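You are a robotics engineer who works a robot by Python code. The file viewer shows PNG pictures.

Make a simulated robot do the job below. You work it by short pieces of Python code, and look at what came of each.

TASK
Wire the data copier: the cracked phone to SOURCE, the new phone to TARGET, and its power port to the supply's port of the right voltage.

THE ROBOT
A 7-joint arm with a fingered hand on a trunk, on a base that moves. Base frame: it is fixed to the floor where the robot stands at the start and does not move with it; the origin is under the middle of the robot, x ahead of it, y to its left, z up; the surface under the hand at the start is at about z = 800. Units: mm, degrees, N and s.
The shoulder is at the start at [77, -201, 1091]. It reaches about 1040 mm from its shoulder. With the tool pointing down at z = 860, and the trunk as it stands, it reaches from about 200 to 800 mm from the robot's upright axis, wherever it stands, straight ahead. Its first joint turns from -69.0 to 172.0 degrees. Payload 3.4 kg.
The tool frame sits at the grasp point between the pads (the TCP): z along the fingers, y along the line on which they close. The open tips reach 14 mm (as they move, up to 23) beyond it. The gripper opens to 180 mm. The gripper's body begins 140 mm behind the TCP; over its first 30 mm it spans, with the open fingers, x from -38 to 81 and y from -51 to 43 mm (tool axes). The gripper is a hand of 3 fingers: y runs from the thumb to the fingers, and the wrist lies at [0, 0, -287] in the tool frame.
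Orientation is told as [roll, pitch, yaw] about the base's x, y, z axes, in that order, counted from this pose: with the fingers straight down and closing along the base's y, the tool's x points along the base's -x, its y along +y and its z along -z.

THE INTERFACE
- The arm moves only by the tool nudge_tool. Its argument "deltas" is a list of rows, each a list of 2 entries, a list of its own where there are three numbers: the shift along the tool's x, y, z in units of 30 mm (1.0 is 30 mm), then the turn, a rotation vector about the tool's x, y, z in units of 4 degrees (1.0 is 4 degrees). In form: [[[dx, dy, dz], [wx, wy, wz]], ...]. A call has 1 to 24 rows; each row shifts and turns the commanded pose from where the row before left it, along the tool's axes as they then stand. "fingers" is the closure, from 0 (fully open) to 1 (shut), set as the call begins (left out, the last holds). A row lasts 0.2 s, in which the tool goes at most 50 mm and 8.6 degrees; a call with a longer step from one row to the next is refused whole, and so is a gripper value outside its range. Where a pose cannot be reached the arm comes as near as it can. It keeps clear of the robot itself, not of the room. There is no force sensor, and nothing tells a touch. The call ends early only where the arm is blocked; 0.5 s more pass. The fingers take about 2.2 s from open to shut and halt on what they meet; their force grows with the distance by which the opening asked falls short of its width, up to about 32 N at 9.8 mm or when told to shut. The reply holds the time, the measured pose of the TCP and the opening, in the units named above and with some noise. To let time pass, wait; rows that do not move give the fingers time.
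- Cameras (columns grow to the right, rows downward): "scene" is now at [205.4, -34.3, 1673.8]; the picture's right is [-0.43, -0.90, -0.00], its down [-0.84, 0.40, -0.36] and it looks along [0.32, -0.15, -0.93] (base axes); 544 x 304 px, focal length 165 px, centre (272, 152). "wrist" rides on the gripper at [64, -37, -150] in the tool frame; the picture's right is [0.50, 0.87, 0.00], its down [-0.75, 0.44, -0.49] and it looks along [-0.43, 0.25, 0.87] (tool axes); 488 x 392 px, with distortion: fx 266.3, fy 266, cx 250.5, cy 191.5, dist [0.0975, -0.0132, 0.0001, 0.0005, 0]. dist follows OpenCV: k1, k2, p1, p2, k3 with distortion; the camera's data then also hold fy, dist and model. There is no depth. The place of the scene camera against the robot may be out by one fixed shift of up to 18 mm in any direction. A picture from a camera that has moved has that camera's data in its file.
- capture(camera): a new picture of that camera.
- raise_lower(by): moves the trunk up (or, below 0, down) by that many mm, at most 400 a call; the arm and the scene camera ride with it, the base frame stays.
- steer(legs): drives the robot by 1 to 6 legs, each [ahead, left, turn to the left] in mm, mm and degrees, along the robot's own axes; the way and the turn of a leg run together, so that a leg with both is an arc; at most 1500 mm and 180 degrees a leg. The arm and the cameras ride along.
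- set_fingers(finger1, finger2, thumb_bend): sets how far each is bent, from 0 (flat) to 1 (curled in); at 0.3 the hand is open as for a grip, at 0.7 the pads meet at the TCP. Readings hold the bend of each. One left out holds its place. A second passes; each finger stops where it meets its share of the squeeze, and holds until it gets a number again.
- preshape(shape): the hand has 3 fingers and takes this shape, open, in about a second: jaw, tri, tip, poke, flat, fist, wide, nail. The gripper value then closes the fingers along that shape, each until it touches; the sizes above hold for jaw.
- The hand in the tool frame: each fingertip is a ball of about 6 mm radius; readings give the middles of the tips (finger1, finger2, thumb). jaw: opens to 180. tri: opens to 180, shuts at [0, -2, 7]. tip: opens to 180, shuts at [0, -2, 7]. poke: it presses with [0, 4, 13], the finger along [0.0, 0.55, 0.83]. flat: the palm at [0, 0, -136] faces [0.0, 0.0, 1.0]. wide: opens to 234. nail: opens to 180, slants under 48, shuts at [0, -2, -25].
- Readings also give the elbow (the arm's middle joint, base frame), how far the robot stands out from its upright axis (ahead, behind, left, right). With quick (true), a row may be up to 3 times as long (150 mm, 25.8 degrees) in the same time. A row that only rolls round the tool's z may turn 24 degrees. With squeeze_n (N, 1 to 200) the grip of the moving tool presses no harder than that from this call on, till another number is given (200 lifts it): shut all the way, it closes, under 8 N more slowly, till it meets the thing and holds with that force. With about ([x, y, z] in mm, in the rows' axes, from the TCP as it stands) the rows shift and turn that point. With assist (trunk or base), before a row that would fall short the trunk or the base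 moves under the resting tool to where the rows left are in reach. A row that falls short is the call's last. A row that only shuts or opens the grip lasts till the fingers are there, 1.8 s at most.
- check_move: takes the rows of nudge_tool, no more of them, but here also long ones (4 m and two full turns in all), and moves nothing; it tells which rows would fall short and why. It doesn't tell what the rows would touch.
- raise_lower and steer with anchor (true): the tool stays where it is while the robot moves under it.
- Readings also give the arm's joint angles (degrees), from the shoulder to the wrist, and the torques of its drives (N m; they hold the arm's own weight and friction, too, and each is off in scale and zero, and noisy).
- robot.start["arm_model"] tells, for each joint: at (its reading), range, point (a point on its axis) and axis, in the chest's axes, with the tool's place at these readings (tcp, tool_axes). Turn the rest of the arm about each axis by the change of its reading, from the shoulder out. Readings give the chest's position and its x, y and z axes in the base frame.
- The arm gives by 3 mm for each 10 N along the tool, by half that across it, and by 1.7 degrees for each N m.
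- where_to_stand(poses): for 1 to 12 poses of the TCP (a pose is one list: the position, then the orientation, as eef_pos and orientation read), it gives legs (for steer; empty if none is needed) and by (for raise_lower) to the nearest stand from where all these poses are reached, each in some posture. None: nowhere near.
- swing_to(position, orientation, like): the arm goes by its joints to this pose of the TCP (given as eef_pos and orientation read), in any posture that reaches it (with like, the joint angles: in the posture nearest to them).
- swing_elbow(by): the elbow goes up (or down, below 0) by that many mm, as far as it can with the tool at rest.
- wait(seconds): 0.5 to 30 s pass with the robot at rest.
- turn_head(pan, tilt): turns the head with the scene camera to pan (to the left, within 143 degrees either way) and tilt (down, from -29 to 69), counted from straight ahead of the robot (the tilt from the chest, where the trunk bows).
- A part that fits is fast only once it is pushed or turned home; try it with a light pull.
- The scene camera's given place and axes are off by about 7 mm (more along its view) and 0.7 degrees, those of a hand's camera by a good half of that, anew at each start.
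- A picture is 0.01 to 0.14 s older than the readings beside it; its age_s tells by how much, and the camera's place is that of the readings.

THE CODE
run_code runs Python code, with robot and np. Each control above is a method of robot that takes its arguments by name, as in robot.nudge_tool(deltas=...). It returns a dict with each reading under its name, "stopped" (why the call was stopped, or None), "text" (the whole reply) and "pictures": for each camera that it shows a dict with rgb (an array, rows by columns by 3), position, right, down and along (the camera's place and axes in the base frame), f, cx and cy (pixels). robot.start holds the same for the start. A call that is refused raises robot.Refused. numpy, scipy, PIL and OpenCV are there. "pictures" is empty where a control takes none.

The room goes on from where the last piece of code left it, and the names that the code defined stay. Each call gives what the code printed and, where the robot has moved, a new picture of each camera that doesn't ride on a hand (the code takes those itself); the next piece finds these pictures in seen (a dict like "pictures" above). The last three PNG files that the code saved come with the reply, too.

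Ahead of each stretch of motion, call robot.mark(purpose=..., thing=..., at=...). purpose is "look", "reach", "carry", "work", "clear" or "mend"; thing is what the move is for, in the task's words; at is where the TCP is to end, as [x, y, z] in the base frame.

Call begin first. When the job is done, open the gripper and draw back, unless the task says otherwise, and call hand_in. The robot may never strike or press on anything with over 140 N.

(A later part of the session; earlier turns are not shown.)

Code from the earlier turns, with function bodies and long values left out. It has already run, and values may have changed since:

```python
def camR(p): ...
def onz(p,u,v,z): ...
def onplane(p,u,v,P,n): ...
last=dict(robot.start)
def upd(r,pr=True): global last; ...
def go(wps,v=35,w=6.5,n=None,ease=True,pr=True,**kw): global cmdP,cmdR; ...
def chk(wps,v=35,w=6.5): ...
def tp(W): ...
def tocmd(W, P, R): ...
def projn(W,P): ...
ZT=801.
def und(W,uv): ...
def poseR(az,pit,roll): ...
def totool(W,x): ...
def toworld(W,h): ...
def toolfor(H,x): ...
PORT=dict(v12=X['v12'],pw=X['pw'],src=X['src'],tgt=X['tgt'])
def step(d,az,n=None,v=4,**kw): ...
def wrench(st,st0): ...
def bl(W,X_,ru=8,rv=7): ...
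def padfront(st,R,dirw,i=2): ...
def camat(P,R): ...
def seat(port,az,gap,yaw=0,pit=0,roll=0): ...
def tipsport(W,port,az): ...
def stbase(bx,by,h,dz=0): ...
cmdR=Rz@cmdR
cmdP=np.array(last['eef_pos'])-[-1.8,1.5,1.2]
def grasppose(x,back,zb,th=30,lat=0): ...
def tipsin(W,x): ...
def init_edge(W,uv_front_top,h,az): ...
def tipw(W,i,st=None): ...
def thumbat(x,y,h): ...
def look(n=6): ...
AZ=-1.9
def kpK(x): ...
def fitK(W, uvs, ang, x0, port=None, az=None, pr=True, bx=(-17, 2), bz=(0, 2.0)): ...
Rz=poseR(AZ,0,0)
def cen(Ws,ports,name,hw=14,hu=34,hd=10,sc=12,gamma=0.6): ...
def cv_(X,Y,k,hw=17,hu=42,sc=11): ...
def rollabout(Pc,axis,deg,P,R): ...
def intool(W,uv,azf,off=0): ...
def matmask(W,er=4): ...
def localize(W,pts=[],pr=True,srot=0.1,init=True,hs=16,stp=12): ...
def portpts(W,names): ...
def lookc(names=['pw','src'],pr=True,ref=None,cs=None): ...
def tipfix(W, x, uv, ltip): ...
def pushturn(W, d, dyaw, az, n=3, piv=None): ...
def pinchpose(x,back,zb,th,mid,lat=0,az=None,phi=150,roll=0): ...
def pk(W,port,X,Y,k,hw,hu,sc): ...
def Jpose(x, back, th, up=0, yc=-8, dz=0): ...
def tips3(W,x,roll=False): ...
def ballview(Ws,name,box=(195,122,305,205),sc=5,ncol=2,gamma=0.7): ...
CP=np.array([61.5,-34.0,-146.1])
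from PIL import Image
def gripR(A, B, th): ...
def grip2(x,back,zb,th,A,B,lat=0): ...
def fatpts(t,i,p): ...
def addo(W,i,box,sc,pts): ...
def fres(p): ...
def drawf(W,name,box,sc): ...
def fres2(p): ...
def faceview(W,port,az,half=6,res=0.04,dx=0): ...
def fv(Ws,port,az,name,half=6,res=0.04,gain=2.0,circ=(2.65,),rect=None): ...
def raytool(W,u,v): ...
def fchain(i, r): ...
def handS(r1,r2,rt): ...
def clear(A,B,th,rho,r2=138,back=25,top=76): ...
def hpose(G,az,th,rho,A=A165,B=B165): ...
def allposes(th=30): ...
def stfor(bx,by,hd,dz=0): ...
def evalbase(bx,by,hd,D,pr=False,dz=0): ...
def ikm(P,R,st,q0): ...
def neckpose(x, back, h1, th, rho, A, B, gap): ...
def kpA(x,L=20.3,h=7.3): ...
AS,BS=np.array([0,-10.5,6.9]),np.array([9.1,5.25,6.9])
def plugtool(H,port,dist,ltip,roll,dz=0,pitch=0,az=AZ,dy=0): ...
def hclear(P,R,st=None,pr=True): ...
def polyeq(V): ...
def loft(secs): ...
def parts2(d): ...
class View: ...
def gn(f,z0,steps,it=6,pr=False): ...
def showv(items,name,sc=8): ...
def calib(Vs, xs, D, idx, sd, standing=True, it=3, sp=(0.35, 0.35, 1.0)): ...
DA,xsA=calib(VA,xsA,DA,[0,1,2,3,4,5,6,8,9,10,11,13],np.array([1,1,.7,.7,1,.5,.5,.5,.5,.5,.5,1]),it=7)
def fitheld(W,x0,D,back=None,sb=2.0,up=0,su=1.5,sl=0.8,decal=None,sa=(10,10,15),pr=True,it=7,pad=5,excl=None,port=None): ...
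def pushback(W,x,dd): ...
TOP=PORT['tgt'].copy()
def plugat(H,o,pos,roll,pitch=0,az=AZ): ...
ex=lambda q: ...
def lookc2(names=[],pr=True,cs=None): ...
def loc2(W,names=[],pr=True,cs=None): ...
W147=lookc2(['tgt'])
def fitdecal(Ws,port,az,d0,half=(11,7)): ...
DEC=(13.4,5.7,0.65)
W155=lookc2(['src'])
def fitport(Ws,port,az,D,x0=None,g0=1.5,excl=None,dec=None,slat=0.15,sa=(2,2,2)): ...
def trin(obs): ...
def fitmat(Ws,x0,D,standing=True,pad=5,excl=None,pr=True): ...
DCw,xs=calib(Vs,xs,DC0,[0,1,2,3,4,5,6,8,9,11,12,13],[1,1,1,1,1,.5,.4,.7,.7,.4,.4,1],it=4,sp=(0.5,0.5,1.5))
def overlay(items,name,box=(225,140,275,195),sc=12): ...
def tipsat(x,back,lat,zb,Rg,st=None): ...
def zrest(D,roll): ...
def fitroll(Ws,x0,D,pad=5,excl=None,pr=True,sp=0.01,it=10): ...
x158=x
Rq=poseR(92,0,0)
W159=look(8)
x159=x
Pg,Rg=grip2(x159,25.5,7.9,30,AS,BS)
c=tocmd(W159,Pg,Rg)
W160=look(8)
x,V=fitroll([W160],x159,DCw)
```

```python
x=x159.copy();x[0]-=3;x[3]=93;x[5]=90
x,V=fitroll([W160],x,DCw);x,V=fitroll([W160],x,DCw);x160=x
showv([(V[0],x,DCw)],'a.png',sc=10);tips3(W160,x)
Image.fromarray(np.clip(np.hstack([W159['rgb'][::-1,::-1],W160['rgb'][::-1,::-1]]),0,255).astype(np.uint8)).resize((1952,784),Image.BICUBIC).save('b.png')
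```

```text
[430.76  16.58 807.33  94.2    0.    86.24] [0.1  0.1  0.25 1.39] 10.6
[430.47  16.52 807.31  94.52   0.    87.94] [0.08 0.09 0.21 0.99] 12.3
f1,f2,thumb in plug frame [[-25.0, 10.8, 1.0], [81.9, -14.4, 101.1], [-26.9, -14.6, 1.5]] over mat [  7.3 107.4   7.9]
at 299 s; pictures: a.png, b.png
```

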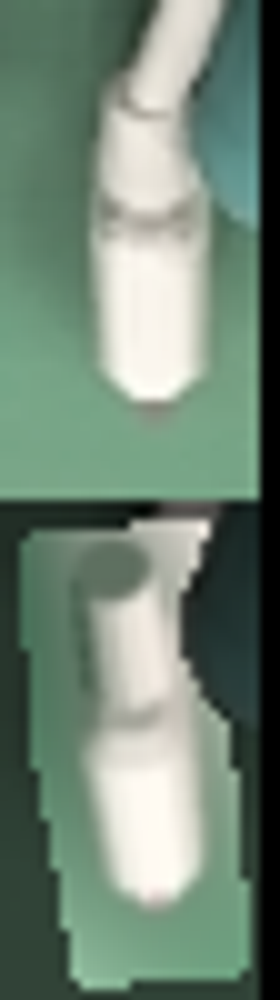

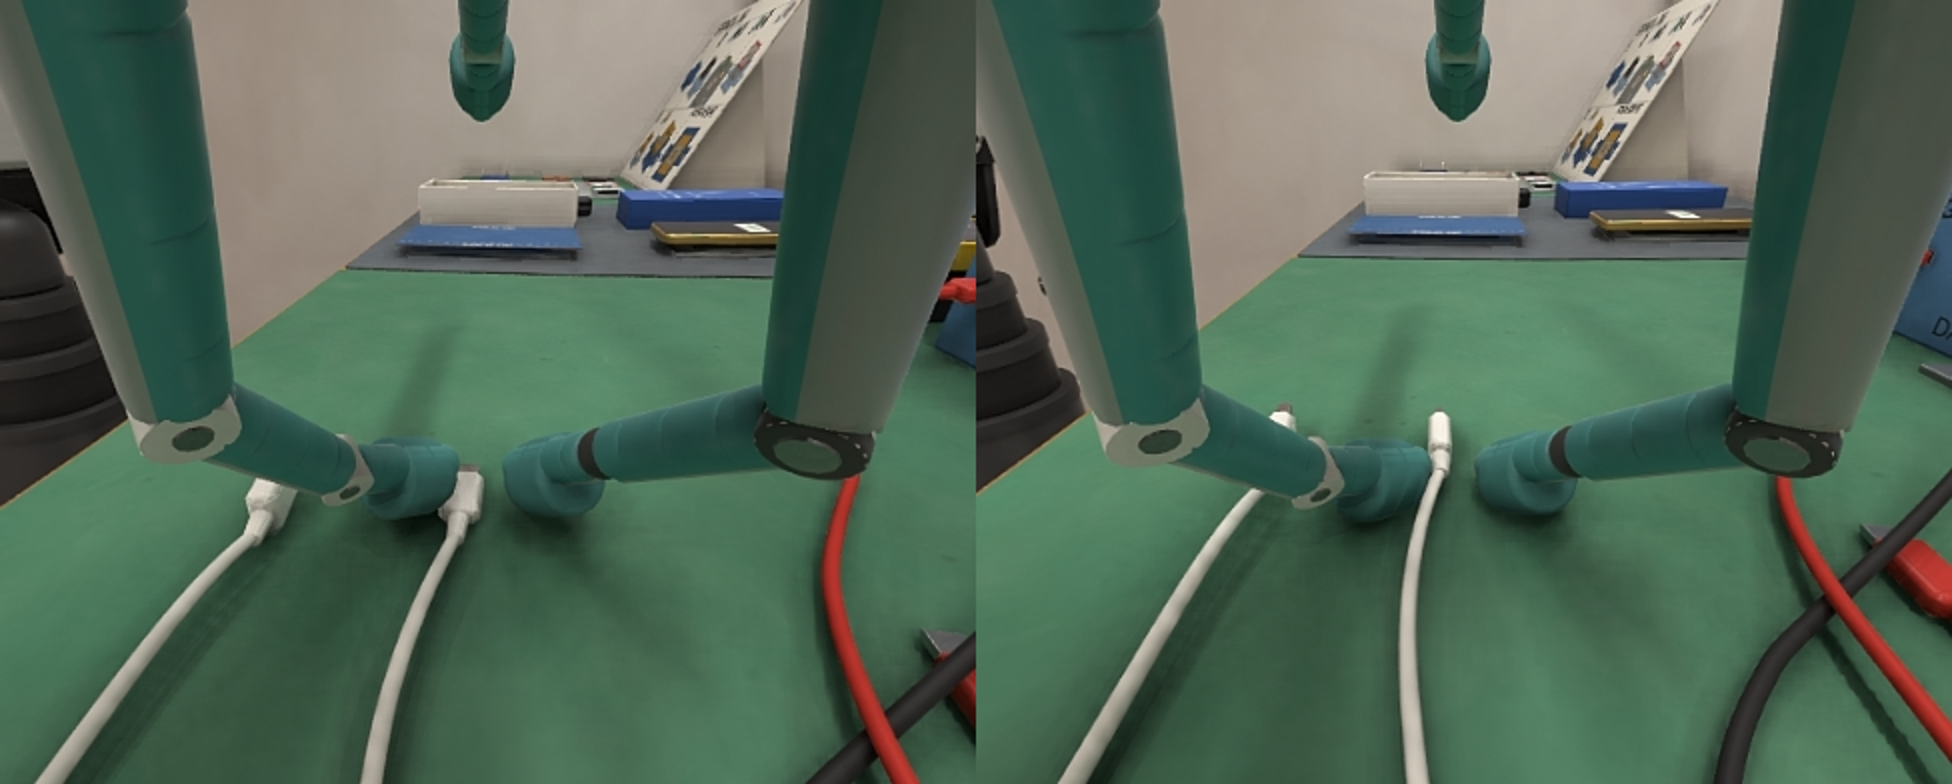

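```python
step([0.5,3.0,1.0],89,n=2,squeeze_n=14)
upd(robot.set_fingers(finger1=0.76,thumb_bend=0.76))
W161=look(8);localize(W161)
tips3(W161,x160);print(wrench(last,W159['st']))
ballview(['W160','W161','W140'],'a.png',box=(185,110,315,215),sc=5,ncol=3)
```

```text
t 299.8 stop None P [433.1  -8.1 820.6] dP [-0.16 -0.73  3.17] dR [0.02 0.26 0.08] q [60.3, 64.0, -41.6, 80.4, -74.7, 96.5, 33.1] bend [0.66, 0.0, 0.67] tips [[13.5, 8.1, 7.5], [-120.4, 68.3, -15.3], [-0.5, -16.0, 9.2]]
t 301.0 stop None P [431.   -5.1 818.6] dP [-2.26  2.27  1.17] dR [0.02 0.59 0.23] q [60.2, 64.0, -41.8, 80.5, -74.8, 96.5, 33.2] bend [0.7, 0.0, 0.76] tips [[4.1, 9.1, 4.8], [-120.4, 68.3, -15.3], [-0.2, 0.8, 3.6]]
loc n 358 [-0.63  0.03 -0.    0.11  0.09 -0.06] mat res 0.09 pt res [] vs cmd [-0.76  0.35  0.98]
f1,f2,thumb in plug frame [[-19.2, 9.4, 7.6], [82.5, -11.7, 100.5], [-21.1, 0.2, 8.4]] over mat [ 14.  106.8  14.7]
[-0.55  0.38  1.89]
at 301 s; pictures: scene, a.png
```

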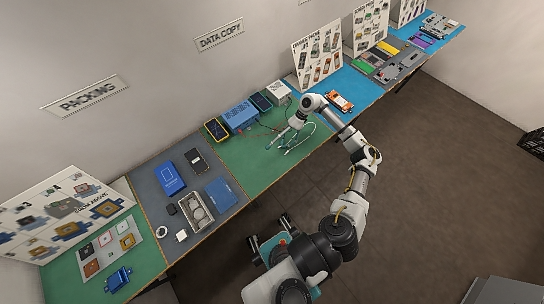

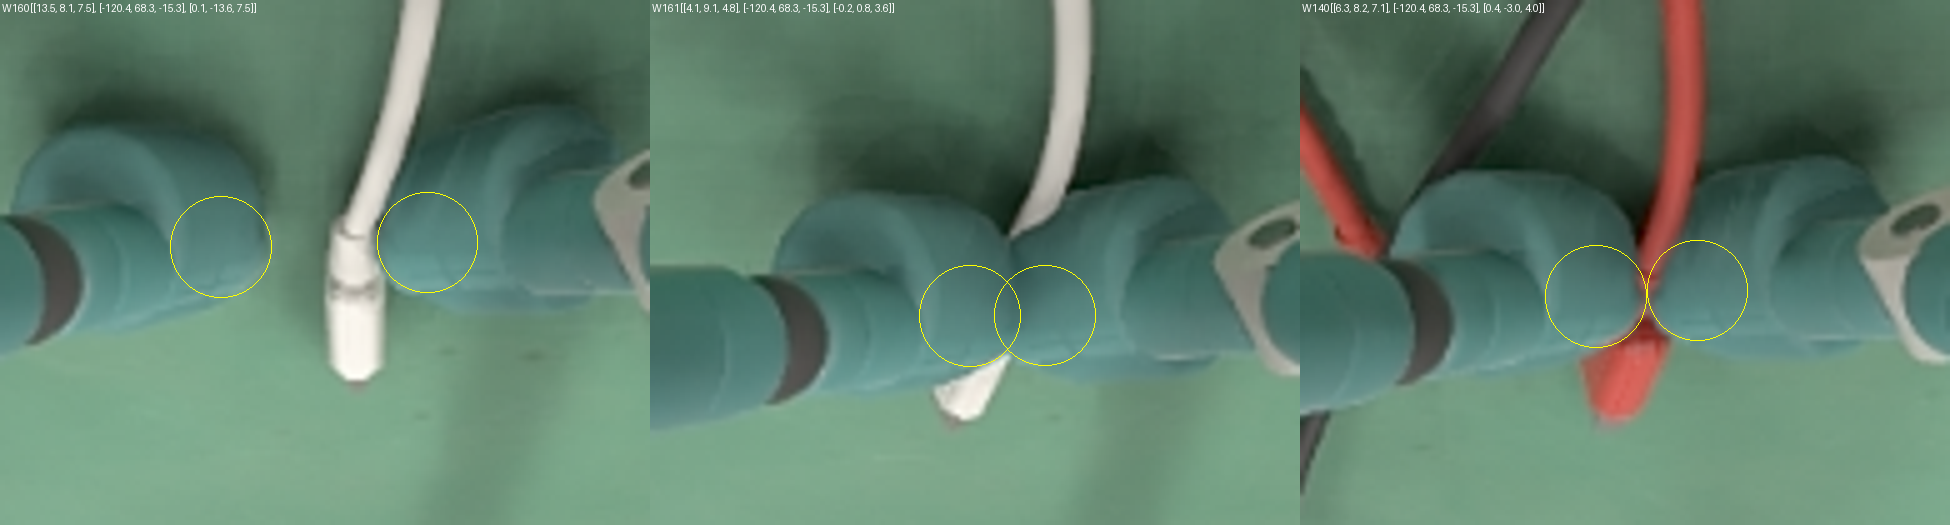

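```python
best=[]
for az0 in (62,72,82):
  for r0 in (75,100):
    x=x160.copy();x[3]=az0;x[5]=r0
    x[:3]=onz(W161,247.5,191,ZT+12) if False else x[:3]
    n0=np.array([428.5,-6,807.3]);x[:3]=n0+poseR(az0,0,0)[:,0]*25
    x,V=fitroll([W161],x,DCw,pr=False,pad=6);x,V=fitroll([W161],x,DCw,pad=6);best.append((V[0],x,DCw))
showv(best,'a.png',sc=7);tips3(W161,best[2][1]);P,R=tp(W161);print(P+np.array(last['fingertips'])[[0,2]]@R.T)
```

```text
[431.64  17.1  807.34  80.77   0.   111.61] [ 0.65  0.57  1.41 14.22] 12.8
[438.25  15.82 807.27  68.53   0.    63.19] [ 1.18  1.09  3.05 27.92] 10.3
[430.23  15.95 807.29  86.42   0.    89.27] [0.15 0.16 0.37 2.68] 19.4
[430.18  16.08 807.28  86.59   0.    89.84] [0.13 0.23 0.34 1.87] 17.6
[433.96  28.2  807.35  77.12   0.    83.91] [0.24 0.23 0.41 2.85] 7.3
[431.26  19.04 807.35  84.53   0.    96.7 ] [0.24 0.17 0.55 5.2 ] 19.6
f1,f2,thumb in plug frame [[-19.7, 6.4, 7.7], [84.0, -0.2, 100.5], [-20.3, -3.0, 8.4]] over mat [ 14.  106.8  14.7]
[[422.65  -3.33 814.96]
 [431.96  -4.54 815.73]]
at 301 s; pictures: a.png
```

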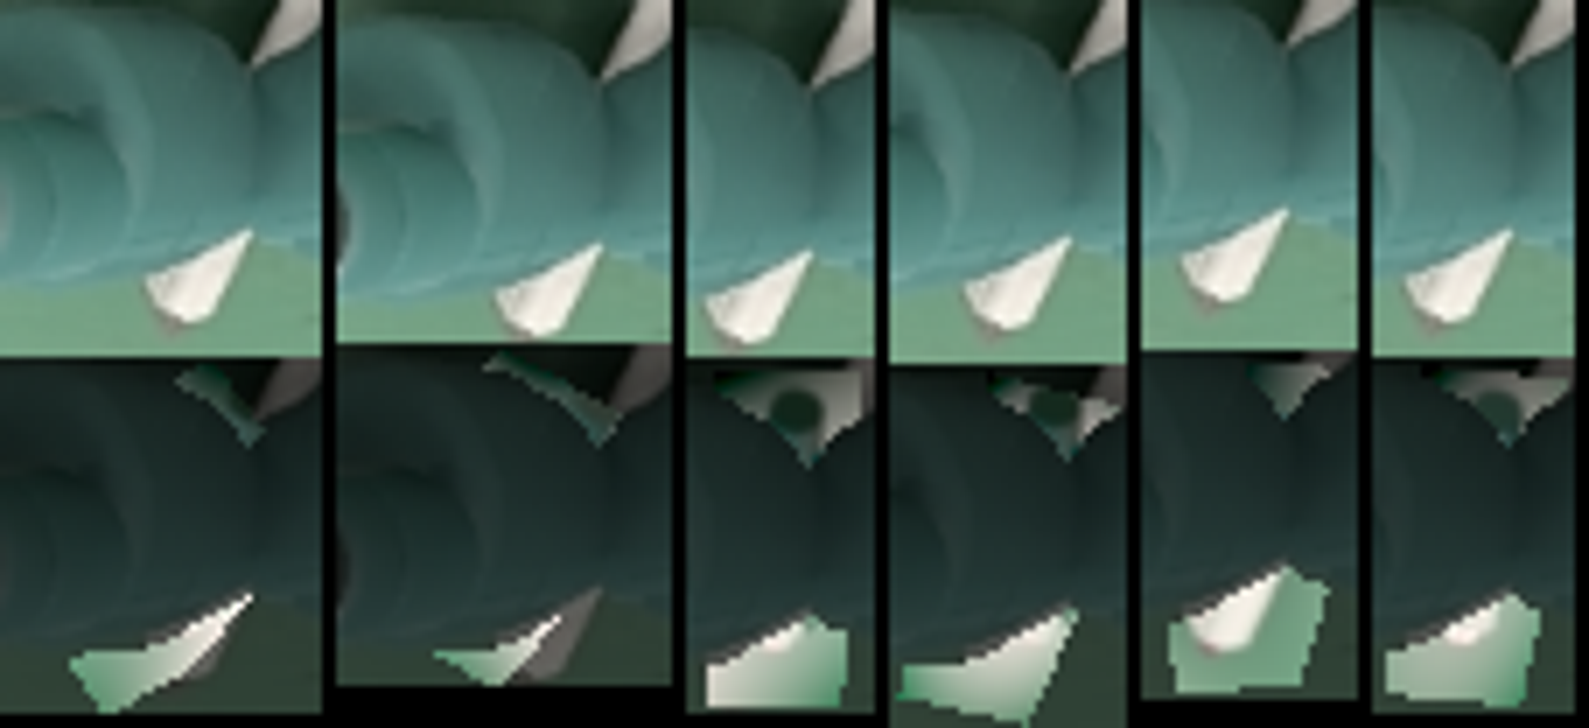

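```python
ex=lambda q:q[:,1]<176
x=best[4][1].copy();x=pushback(W161,x,-10)
res=[]
for b in (23,25,27):
    x1,V=fitheld(W161,x,DCw,back=b,sb=0.5,up=3,su=3,sl=1.5,excl=ex,pad=6);x1,V=fitheld(W161,x1,DCw,back=b,sb=0.5,up=3,su=3,sl=1.5,excl=ex,pad=6);res.append((V,x1,DCw))
showv(res,'a.png',sc=9)
```

```text
pose [433.77  18.47 812.45  75.1    3.41  85.03] sig [0.1 0.1 0.6 0.7 0.9 1.6] pinch [-23.1   0.2   4.3] rms 3.2
pose [433.77  18.47 812.45  75.1    3.41  85.03] sig [0.1 0.1 0.6 0.7 0.9 1.6] pinch [-23.1   0.2   4.3] rms 3.1
pose [433.65  20.58 811.41  75.68   2.88  87.55] sig [0.1 0.1 0.5 0.8 1.1 1.7] pinch [-25.1  -0.3   5.2] rms 3.2
pose [433.65  20.58 811.41  75.68   2.88  87.55] sig [0.1 0.1 0.5 0.8 1.1 1.7] pinch [-25.1  -0.3   5.2] rms 3.2
pose [433.9   22.36 810.41  75.41   1.93  85.22] sig [0.2 0.1 0.6 0.9 1.2 2.1] pinch [-26.9  -0.7   5.8] rms 3.3
pose [433.93  22.57 810.32  75.14   2.05  84.99] sig [0.1 0.1 0.5 0.6 1.  1.5] pinch [-27.1  -0.9   6. ] rms 3.3
at 301 s; pictures: a.png
```

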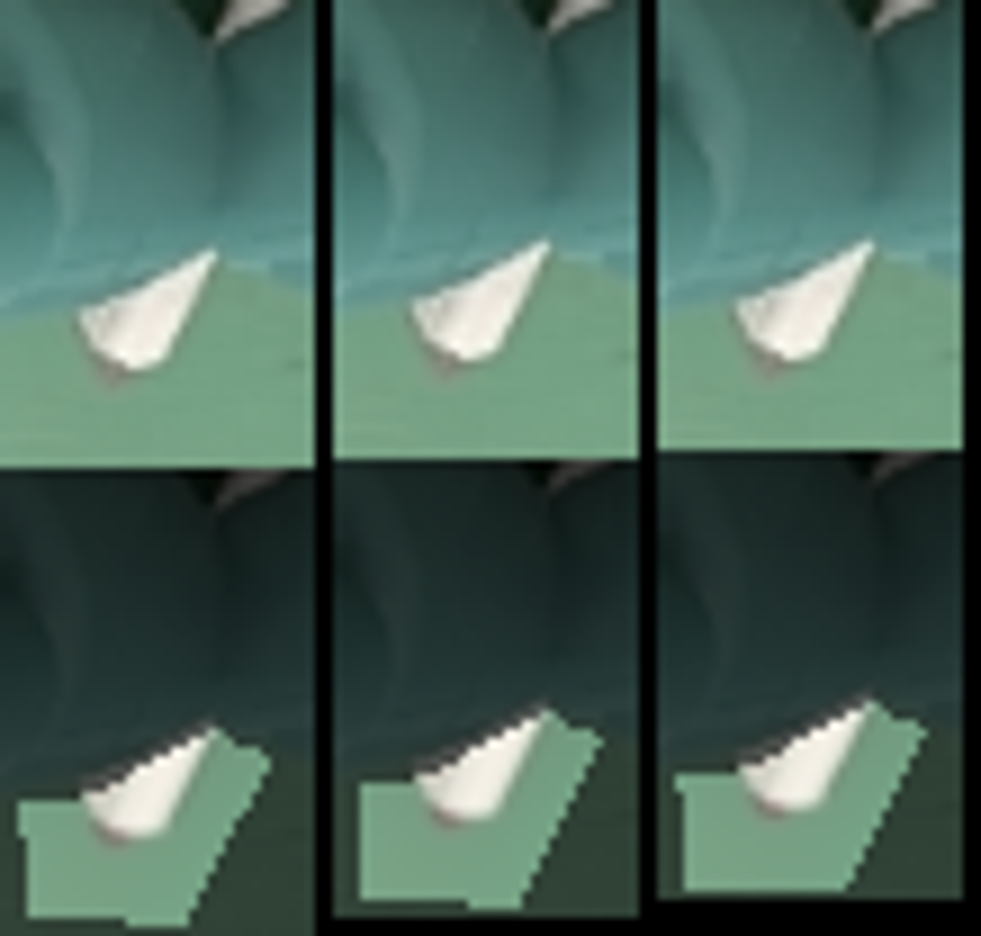

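```python
x161=res[1][1].copy();x161=pushback(W161,x161,-0.7);H=totool(W161,x161)
print(TOP)
for roll in (117,127,137):
    P,R=plugat(H,TOP,[15,22,11],roll);print(roll,P);hclear(P,R)
    P2,R2=plugat(H,TOP,[15,14,3.6],roll);hclear(P2,R2)
    P3,R3=plugtool(H,PORT['yel'],-6,6.7,roll);hclear(P3,R3);print(ikm(P3,R3,last,np.array(W147['st']['joint angles']))[1:])
Pa,Ra=toolfor(H,np.r_[445,45,835,62,0,87]);Pb,Rb=toolfor(H,np.r_[540,120,885,25,0,103]);Pc,Rc=plugat(H,TOP,[15,22,12],125)
chk([(Pa,Ra),(Pb,Rb),(Pc,Rc)],v=22,w=5.5)
```

```text
[664.79 127.42 878.2 ]
117 [654.18 140.99 893.42]
{'mat': (73.7, 27), 'cop': (4.8, 27), 'yel': (50.5, 1), 'teal': (138.7, 33), 'sup': (225.0, 39)}
{'mat': (66.3, 27), 'cop': (2.1, 27), 'yel': (51.0, 1), 'teal': (129.4, 33), 'sup': (215.0, 39)}
{'mat': (25.7, 27), 'cop': (42.5, 29), 'yel': (18.2, 27), 'teal': (199.0, 39), 'sup': (278.0, 40)}
(np.float64(0.0276164716040182), np.float64(33.142647693853576))
127 [654.16 140.39 891.83]
{'mat': (70.1, 28), 'cop': (3.4, 27), 'yel': (51.9, 0), 'teal': (132.7, 34), 'sup': (198.3, 39)}
{'mat': (62.7, 28), 'cop': (2.0, 27), 'yel': (52.6, 1), 'teal': (123.6, 34), 'sup': (188.6, 39)}
{'mat': (22.1, 28), 'cop': (42.7, 29), 'yel': (18.2, 27), 'teal': (174.0, 39), 'sup': (247.6, 40)}
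(np.float64(0.02173844762137926), np.float64(41.348597020637186))
137 [654.15 140.08 890.16]
{'mat': (63.0, 33), 'cop': (2.5, 27), 'yel': (52.3, 0), 'teal': (122.9, 39), 'sup': (172.3, 40)}
{'mat': (55.6, 33), 'cop': (2.0, 27), 'yel': (54.1, 0), 'teal': (114.8, 39), 'sup': (163.4, 40)}
{'mat': (15.0, 33), 'cop': (31.4, 14), 'yel': (18.2, 27), 'teal': (151.7, 39), 'sup': (214.9, 41)}
(np.float64(0.026960036026255355), np.float64(54.473393521742025))
every row is in reach
fingertips at the last pose, as now bent (base frame): [[654.0, 152.0, 896.0], [761.0, 107.0, 972.0], [655.0, 144.0, 891.0]]
at 301 s; pictures: scene
```

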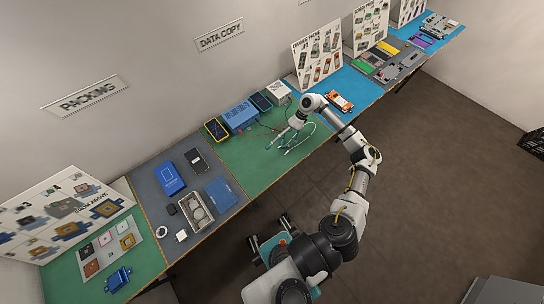

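```python
Pc,Rc=plugat(H,TOP,[15,22,12],122)
robot.mark(purpose='carry',thing='white cable USB-C plug to the cracked phone (rolled flat on the way)',at=Pc.round().tolist())
go([tocmd(W161,Pa,Ra),tocmd(W161,Pb,Rb),tocmd(W161,Pc+Rz@[-25,0,2],Rc),tocmd(W161,Pc,Rc)],v=20,w=5)
W162=lookc2(['src'])
Image.fromarray(np.clip(W162['rgb'],0,255).astype(np.uint8)).rotate(180).resize((976,784),Image.BICUBIC).save('a.png')
ballview(['W161','W162'],'b.png',box=(205,130,295,205),sc=8)
```

```text
t 305.7 stop None P [652.7 142.5 891.1] dP [-2.22  2.2  -1.56] dR [-0.08  0.34 -0.15] q [68.2, 46.1, -43.4, 81.4, -87.1, 65.7, 128.7] bend [0.7, 0.0, 0.76] tips [[4.1, 9.1, 4.8], [-120.4, 68.3, -15.3], [-0.2, 0.8, 3.6]]
loc n 0 [-1.77 -1.44  1.75 -0.05  0.05 -0.01] mat res None pt res [[-1.6, -4.54], [-0.03, 0.11], [0.09, 0.08], [0.01, -0.0], [0.08, -0.03]] vs cmd [-2.15 -0.65  0.12]
at 306 s; pictures: scene, a.png, b.png
```

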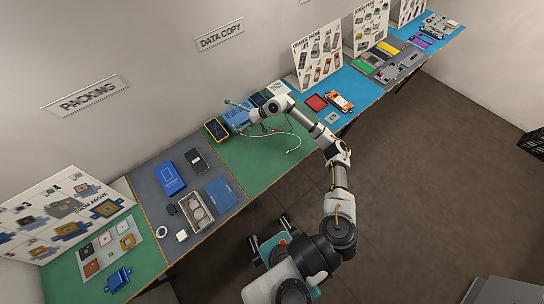

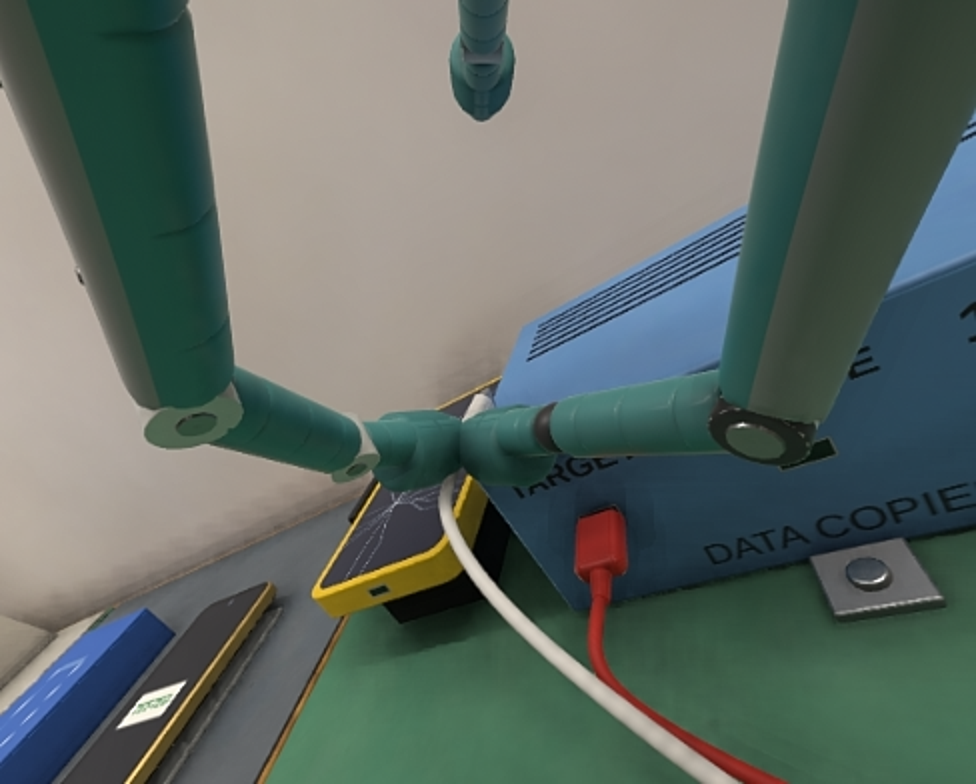

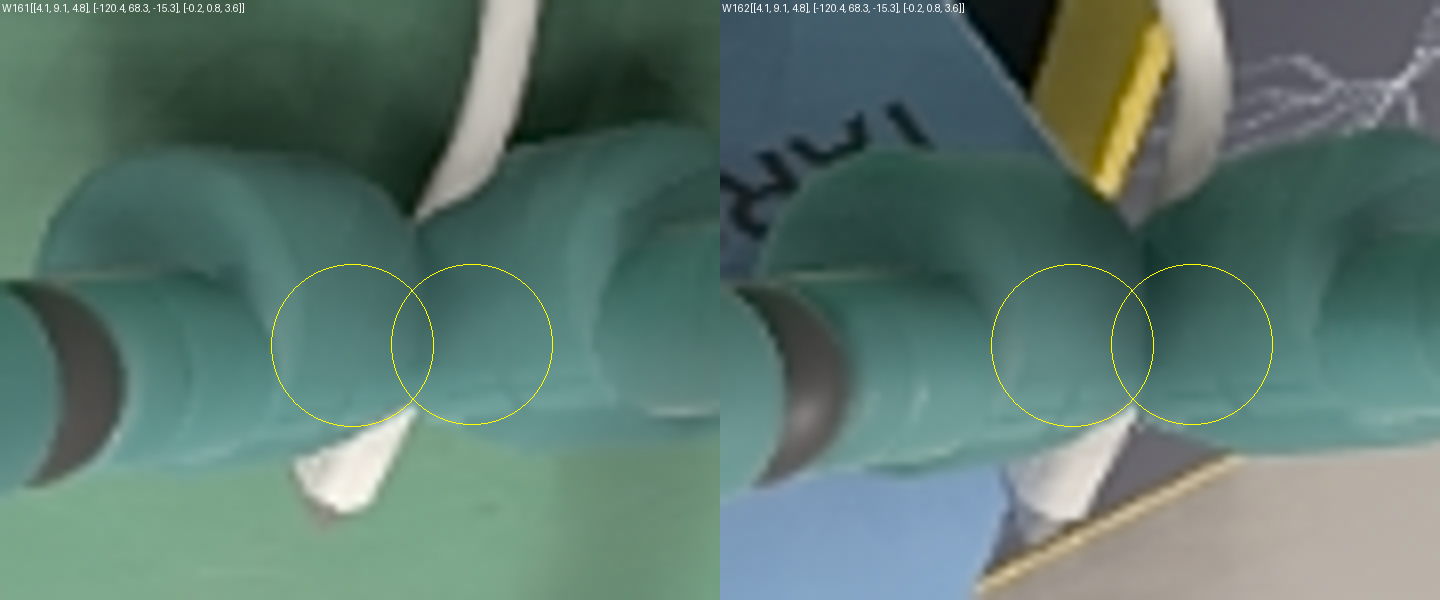

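```python
loc2(W162,[])
x0=toworld(W162,H);x0[4]+=3
x162,V=fitheld(W162,x0,DCw,back=24.3,sb=0.7,up=4.5,su=2,sl=1.5,excl=ex,pad=4)
print(Rz.T@(x162[:3]-TOP))
x,Vs=fitport([W162,W155],PORT['tgt'],AZ,DA,dec=(PORT['tgt'],AZ,DEC))
showv([(V,x162,DCw),(Vs[0],x,DA)],'a.png',sc=9)
for uv in [(488-522/2,392-326/2),(488-497/2,392-400/2)]: print(Rz.T@(onz(W162,*uv,878.2)-TOP))
print(Rz.T@(onplane(W162,488-575/2,392-608/2,TOP,Rz[:,0])-TOP))
```

```text
loc n 0 [-1.81 -1.29  2.1   0.01 -0.   -0.03] mat res None pt res [[-0.02, 0.02], [0.05, 0.03], [-0.04, -0.02], [0.01, -0.02]] vs cmd [-2.24 -0.56  0.26]
pose [678.29 146.82 890.28  -3.18  -0.43 124.16] sig [0.2 0.1 0.6 1.1 0.7 1.8] pinch [-23.8  -0.1   3.6] rms 11.7
[12.85 19.84 12.08]
body front rel port [-0.82 -0.01 -0.16] angles [ -0.33   3.82 178.94] sig [0.13 0.07 0.07 0.24 0.28 0.53]
[137.05  33.63   0.  ]
[47.74 29.8   0.  ]
[  0.    29.86 -72.14]
at 306 s; pictures: a.png
```

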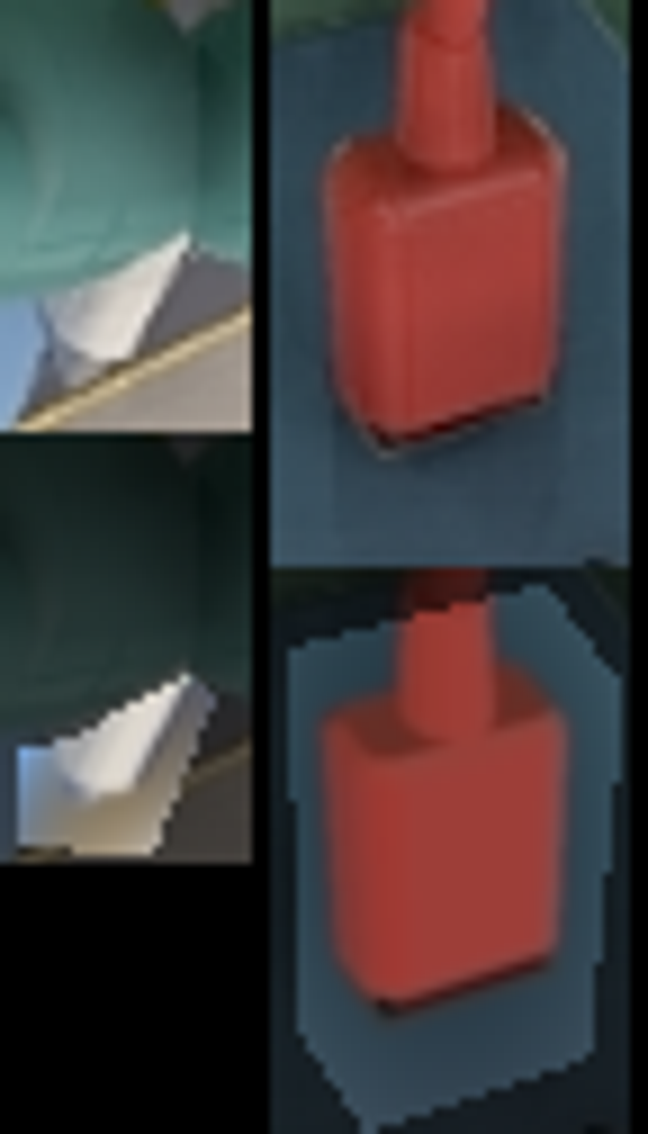

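```python
st0=last
step([3.5,0,-8.0],AZ,n=3)
print(wrench(last,st0))
step([0,-10,-2.5],AZ,n=5)
print(wrench(last,st0))
W163=lookc2([])
x0=toworld(W163,totool(W162,x162));print(Rz.T@(x0[:3]-TOP));x0[5]=170
x163,V=fitheld(W163,x0,DCw,back=24.3,sb=0.7,up=4.5,su=2,sl=1.5,excl=ex,pad=4,sa=(10,10,30))
print(Rz.T@(x163[:3]-TOP))
showv([(V,x163,DCw)],'a.png',sc=9)
ballview(['W162','W163'],'b.png',box=(205,130,295,205),sc=8)
```

```text
t 306.7 stop None P [655.2 142.1 885.5] dP [-3.22  1.91  0.84] dR [0.11 0.09 0.01] q [67.7, 45.7, -43.5, 80.8, -87.1, 65.1, 127.8] bend [0.7, 0.0, 0.77] tips [[4.5, 10.0, 3.6], [-120.4, 68.3, -15.3], [0.0, 2.9, 2.1]]
[ 2.34 -0.03 -4.7 ]
t 308.2 stop None P [656.2 132.  882.3] dP [-1.89  1.81  0.14] dR [ 0.03  0.14 -0.11] q [67.3, 46.1, -43.1, 79.8, -86.4, 65.2, 126.4] bend [0.69, 0.0, 0.73] tips [[5.0, 11.3, 5.5], [-120.4, 68.3, -15.3], [-1.2, 5.4, 3.1]]
[-0.64 -1.43 -2.99]
loc n 0 [-0.37  0.53  1.62 -0.04 -0.    0.05] mat res None pt res [[-0.05, -0.05], [0.06, 0.01], [-0.01, 0.0], [0.01, 0.03]] vs cmd [-1.75  0.38  1.48]
[16.83 10.74  2.87]
pose [683.6  136.89 883.74  -7.21   2.99 174.86] sig [ 0.8  1.   1.1  3.9  4.  10. ] pinch [-24.4   0.2   4.4] rms 1.3
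[18.49 10.1   5.54]
at 308 s; pictures: scene, a.png, b.png
```

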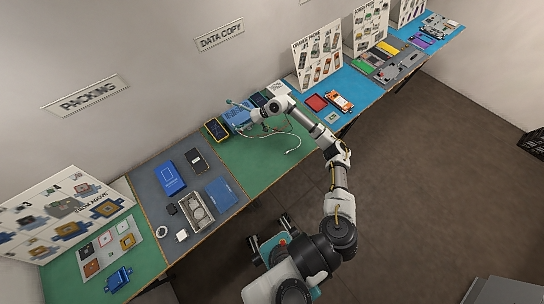

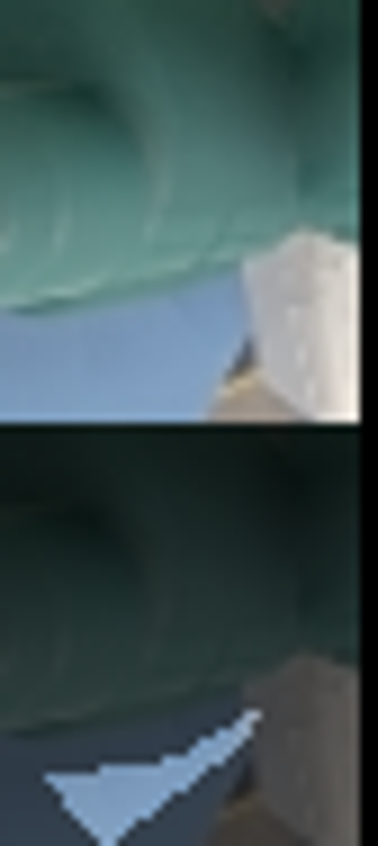

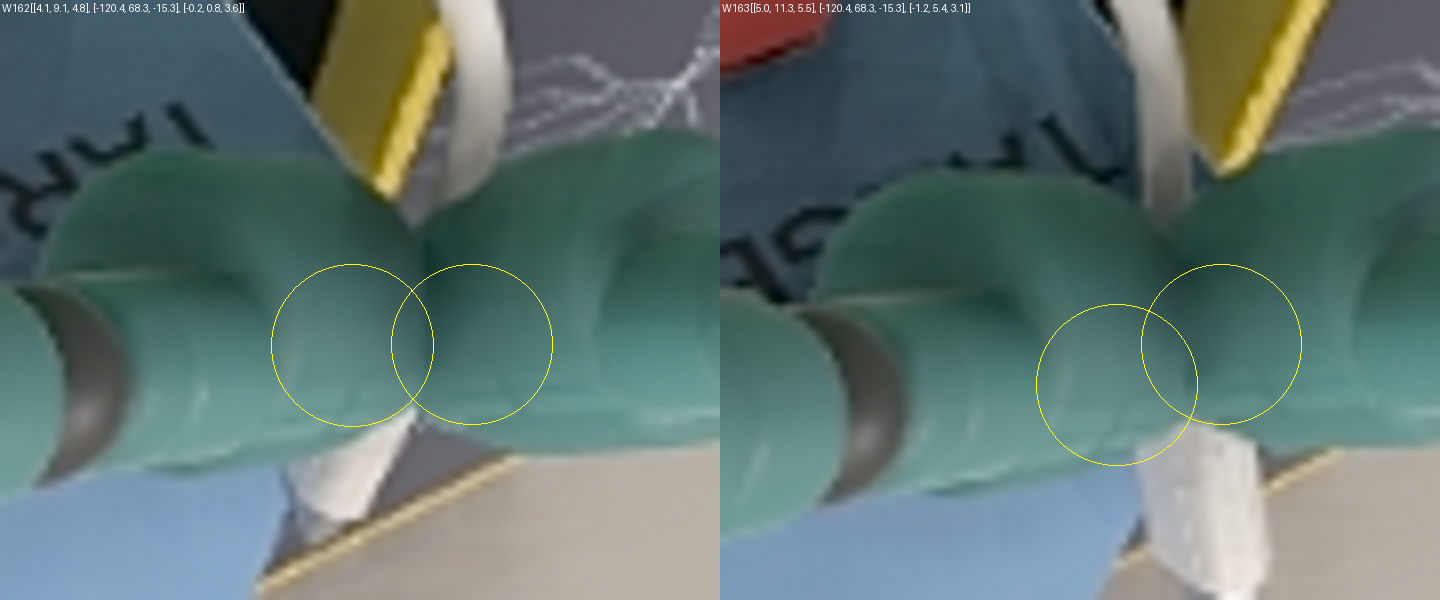

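```python
ballview(['W163'],'b.png',box=(225,150,295,225),sc=10,ncol=1)
res=[]
P,R=tp(W163);m=(P+np.array(last['fingertips'])[[0,2]]@R.T).mean(0)
for r0,az0,p0 in ((120,12,15),(140,15,12),(105,8,20)):
    Rx=poseR(az0,p0,0);x=np.r_[m-3*(-R[:,2])*0+Rx[:,0]*24+[0,0,-3],az0,p0,r0]
    c=projn(W163,x[:3])[0]
    d=camR(W163)@und(W163,[[267.5,197]])[0];d/=np.linalg.norm(d);x[:3]=W163['position']+d*np.linalg.norm(x[:3]-W163['position'])
    for i in range(2): x,V=fitheld(W163,x,DCw,back=24.3,sb=0.7,up=3.5,su=3,sl=2,excl=ex,pad=4,sa=(15,15,30),pr=i==1,it=9)
    print(Rz.T@(x[:3]-TOP));res.append((V,x,DCw))
showv(res,'a.png',sc=9);tipsport(W163,TOP,AZ);tipsport(W162,TOP,AZ)
```

```text
pose [681.38 144.13 895.19   8.51  20.56  95.77] sig [0.1 0.1 0.7 0.5 0.6 0.9] pinch [-24.3  -1.5   0.4] rms 7.2
[16.02 17.26 16.99]
pose [681.3  145.69 895.45  21.16  14.94 125.77] sig [0.1 0.1 0.7 0.6 0.8 1. ] pinch [-24.5   1.5  -2.8] rms 8.6
[15.9  18.82 17.25]
pose [681.74 144.05 895.7    5.37  25.15  90.69] sig [0.1 0.1 0.8 0.6 0.6 1.1] pinch [-24.6  -2.2   2.3] rms 6.8
[16.39 17.18 17.5 ]
tips rel port [array([-7.44, 15.76,  9.41]), array([-4.78,  7.45,  7.68])]
tips rel port [array([-11.5 ,  22.55,  17.66]), array([-10.38,  14.42,  13.03])]
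at 308 s; pictures: b.png, a.png
```

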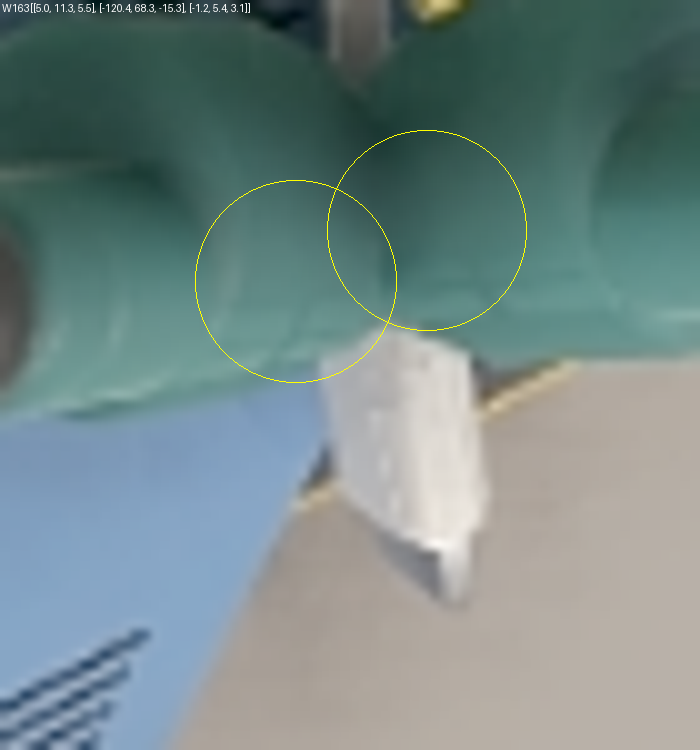

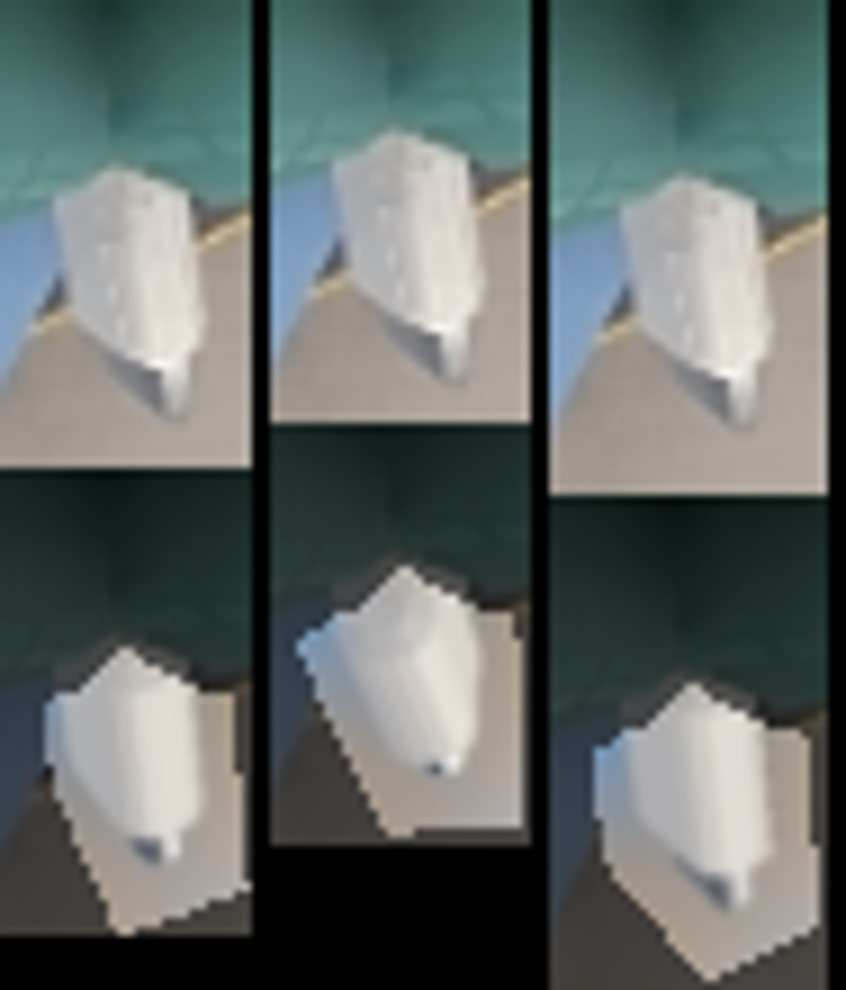

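```python
x163=res[2][1]
robot.mark(purpose='mend',thing='white cable USB-C plug',at=(cmdP+[-3,0,6]).round().tolist())
step([-3,1.5,6],AZ,n=4)
print(wrench(last,st0))
W164=lookc2([])
ballview(['W162','W163','W164'],'b.png',box=(205,130,295,220),sc=7,ncol=3)
tipsport(W164,TOP,AZ)
```

```text
t 309.4 stop None P [654.2 133.4 887.3] dP [-0.94  1.61 -0.86] dR [-0.05  0.2  -0.13] q [67.6, 46.5, -43.1, 80.7, -86.6, 65.5, 127.3] bend [0.69, 0.0, 0.73] tips [[5.0, 11.3, 5.5], [-120.4, 68.3, -15.3], [-1.2, 5.4, 3.1]]
[-0.48  0.02 -0.42]
loc n 0 [ 0.18 -0.64  0.71 -0.02 -0.01  0.03] mat res None pt res [[-0.02, 0.02], [0.04, -0.07], [-0.05, -0.01], [0.03, 0.06]] vs cmd [-1.49 -0.65 -0.47]
tips rel port [array([-10.14,  16.24,  13.44]), array([-7.48,  7.93, 11.71])]
at 309 s; pictures: scene, b.png
```

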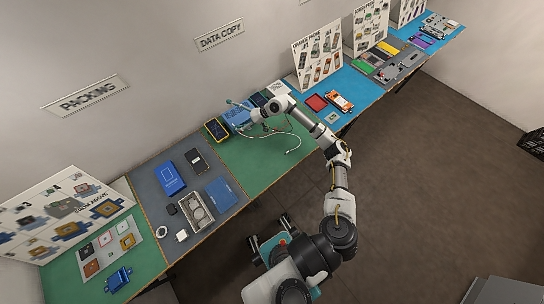

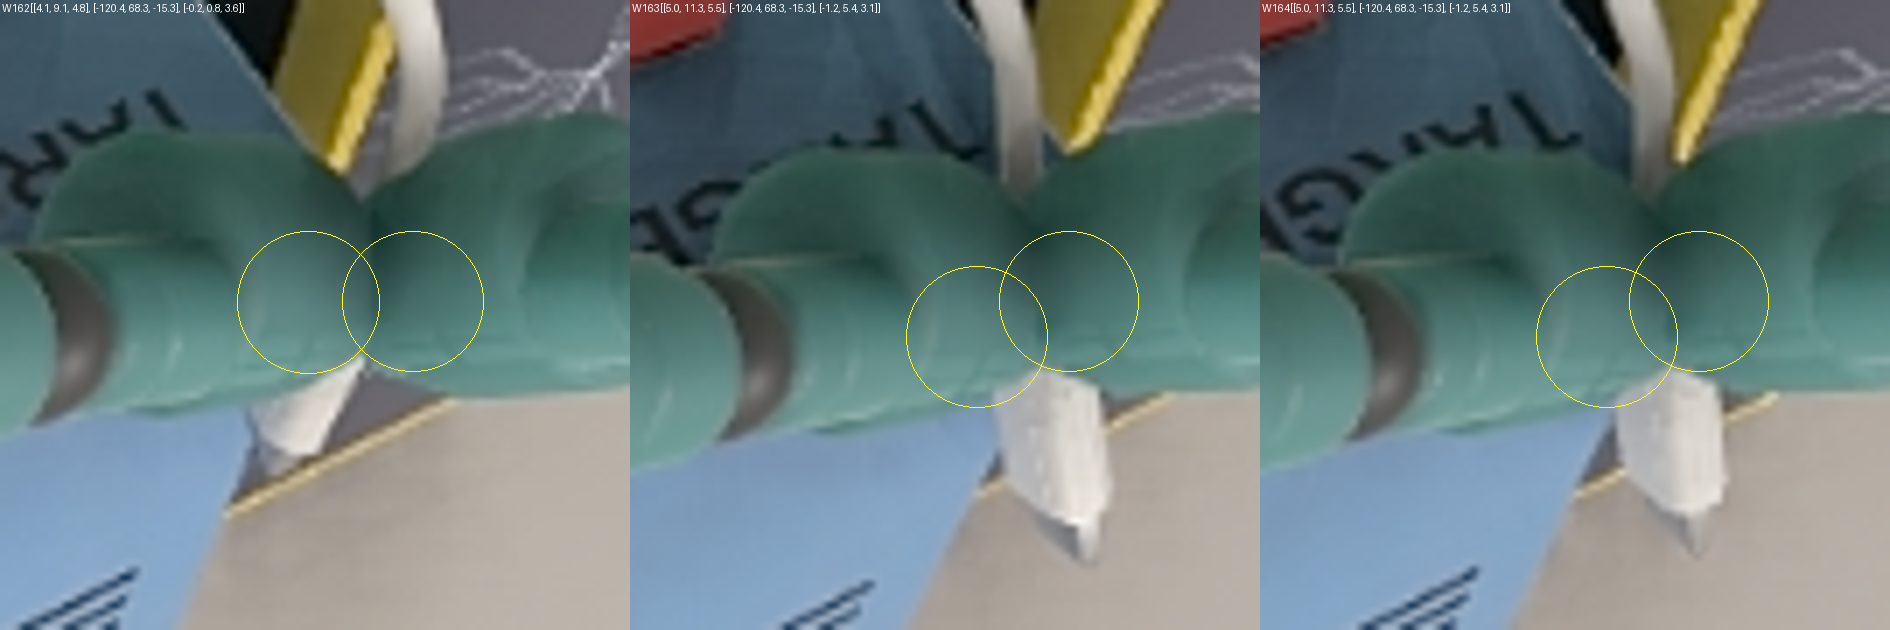

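```python
def fh(W,x,D,back,n=2,**kw):
    k=dict(sb=0.7,up=3,su=3,sl=2,excl=ex,pad=4,sa=(15,15,30),it=9);k.update(kw)
    for i in range(n): x,V=fitheld(W,x,D,back=back,pr=i==n-1,**k)
    return x,V
x0=toworld(W164,totool(W163,x163));x0[4]-=3;x0[3]-=2
res=[]
for b in (23.5,25.5):
    x,V=fh(W164,x0,DCw,b,n=3);res.append((V,x,DCw))
showv(res,'a.png',sc=9)
x164=res[0][1];H=totool(W164,x164);f=H[1][:,0];print('lean',np.degrees(np.arcsin(f[2])),'azT',np.degrees(np.arctan2(f[1],-f[0])))
q=np.array(last['joint angles'])
for roll in (180,150,120,90,60,30,15,0):
    P3,R3=plugtool(H,PORT['yel'],-6,6.7,roll);print(roll,'toolz',R3[:,2].round(2),'cam',(Rz.T@(P3+R3@CP-PORT['yel'])).round());hclear(P3,R3);qq,e,mg=ikm(P3,R3,last,q);print('   ',qq.round(),round(e,1),round(mg,1))
```

```text
pose [679.1  143.84 898.13   1.6   24.68  89.77] sig [0.1 0.1 0.4 0.4 0.5 0.9] pinch [-23.8  -2.5   3.7] rms 7.1
pose [681.54 145.05 897.34   3.03  24.78  88.47] sig [0.1 0.1 0.7 0.7 0.7 1.2] pinch [-25.8  -2.5   5.6] rms 7.1
lean 12.292816365650275 azT 34.40624312761717
180 toolz [0.24 0.8  0.55] cam [-128. -110.  -79.]
{'mat': (-180.6, 41), 'cop': (-11.8, 23), 'yel': (-7.8, 14), 'teal': (56.6, 41), 'sup': (139.2, 41)}
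    [  65.   14. -106.   23.   44.  101.   89.] 0.3 14.3
150 toolz [0.25 0.97 0.08] cam [-128. -135.  -13.]
{'mat': (-41.6, 41), 'cop': (-11.8, 23), 'yel': (6.8, 13), 'teal': (39.8, 41), 'sup': (93.7, 41)}
    [ 61.  32. -66.  48. -15.  75. 102.] 0.0 40.3
120 toolz [ 0.24  0.87 -0.42] cam [-128. -124.   56.]
{'mat': (10.0, 33), 'cop': (-11.5, 14), 'yel': (12.0, 13), 'teal': (85.5, 40), 'sup': (130.6, 41)}
    [ 71.  40. -65.  62. -47.  65. 123.] 0.0 49.2
90 toolz [ 0.23  0.55 -0.81] cam [-128.  -79.  110.]
{'mat': (21.2, 27), 'cop': (2.2, 15), 'yel': (16.0, 13), 'teal': (184.2, 39), 'sup': (260.0, 40)}
    [ 88.  39. -75.  70. -74.  69. 145.] 0.0 26.8
60 toolz [ 0.22  0.07 -0.97] cam [-128.  -13.  135.]
{'mat': (32.8, 27), 'cop': (36.0, 14), 'yel': (23.9, 26), 'teal': (237.3, 33), 'sup': (338.4, 33)}
    [  95.   27.  -73.   72. -103.   89.  160.] 0.1 12.1
30 toolz [ 0.2  -0.43 -0.88] cam [-128.   56.  124.]
{'mat': (29.0, 1), 'cop': (48.9, 27), 'yel': (23.9, 26), 'teal': (263.0, 28), 'sup': (371.0, 28)}
    [ 110.   10. -100.   66. -105.   95.  167.] 0.1 4.9
15 toolz [ 0.19 -0.64 -0.74] cam [-128.   86.  105.]
{'mat': (25.9, 1), 'cop': (52.4, 27), 'yel': (23.9, 26), 'teal': (268.1, 27), 'sup': (376.3, 27)}
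    [ 113.   -1. -112.   59. -104.   99.  168.] 0.1 4.5
0 toolz [ 0.19 -0.81 -0.55] cam [-128.  110.   79.]
{'mat': (22.7, 2), 'cop': (56.8, 27), 'yel': (23.9, 26), 'teal': (273.4, 27), 'sup': (381.6, 27)}
    [ 111.  -11. -119.   51. -109.  105.  165.] 0.1 7.1
at 309 s; pictures: a.png
```

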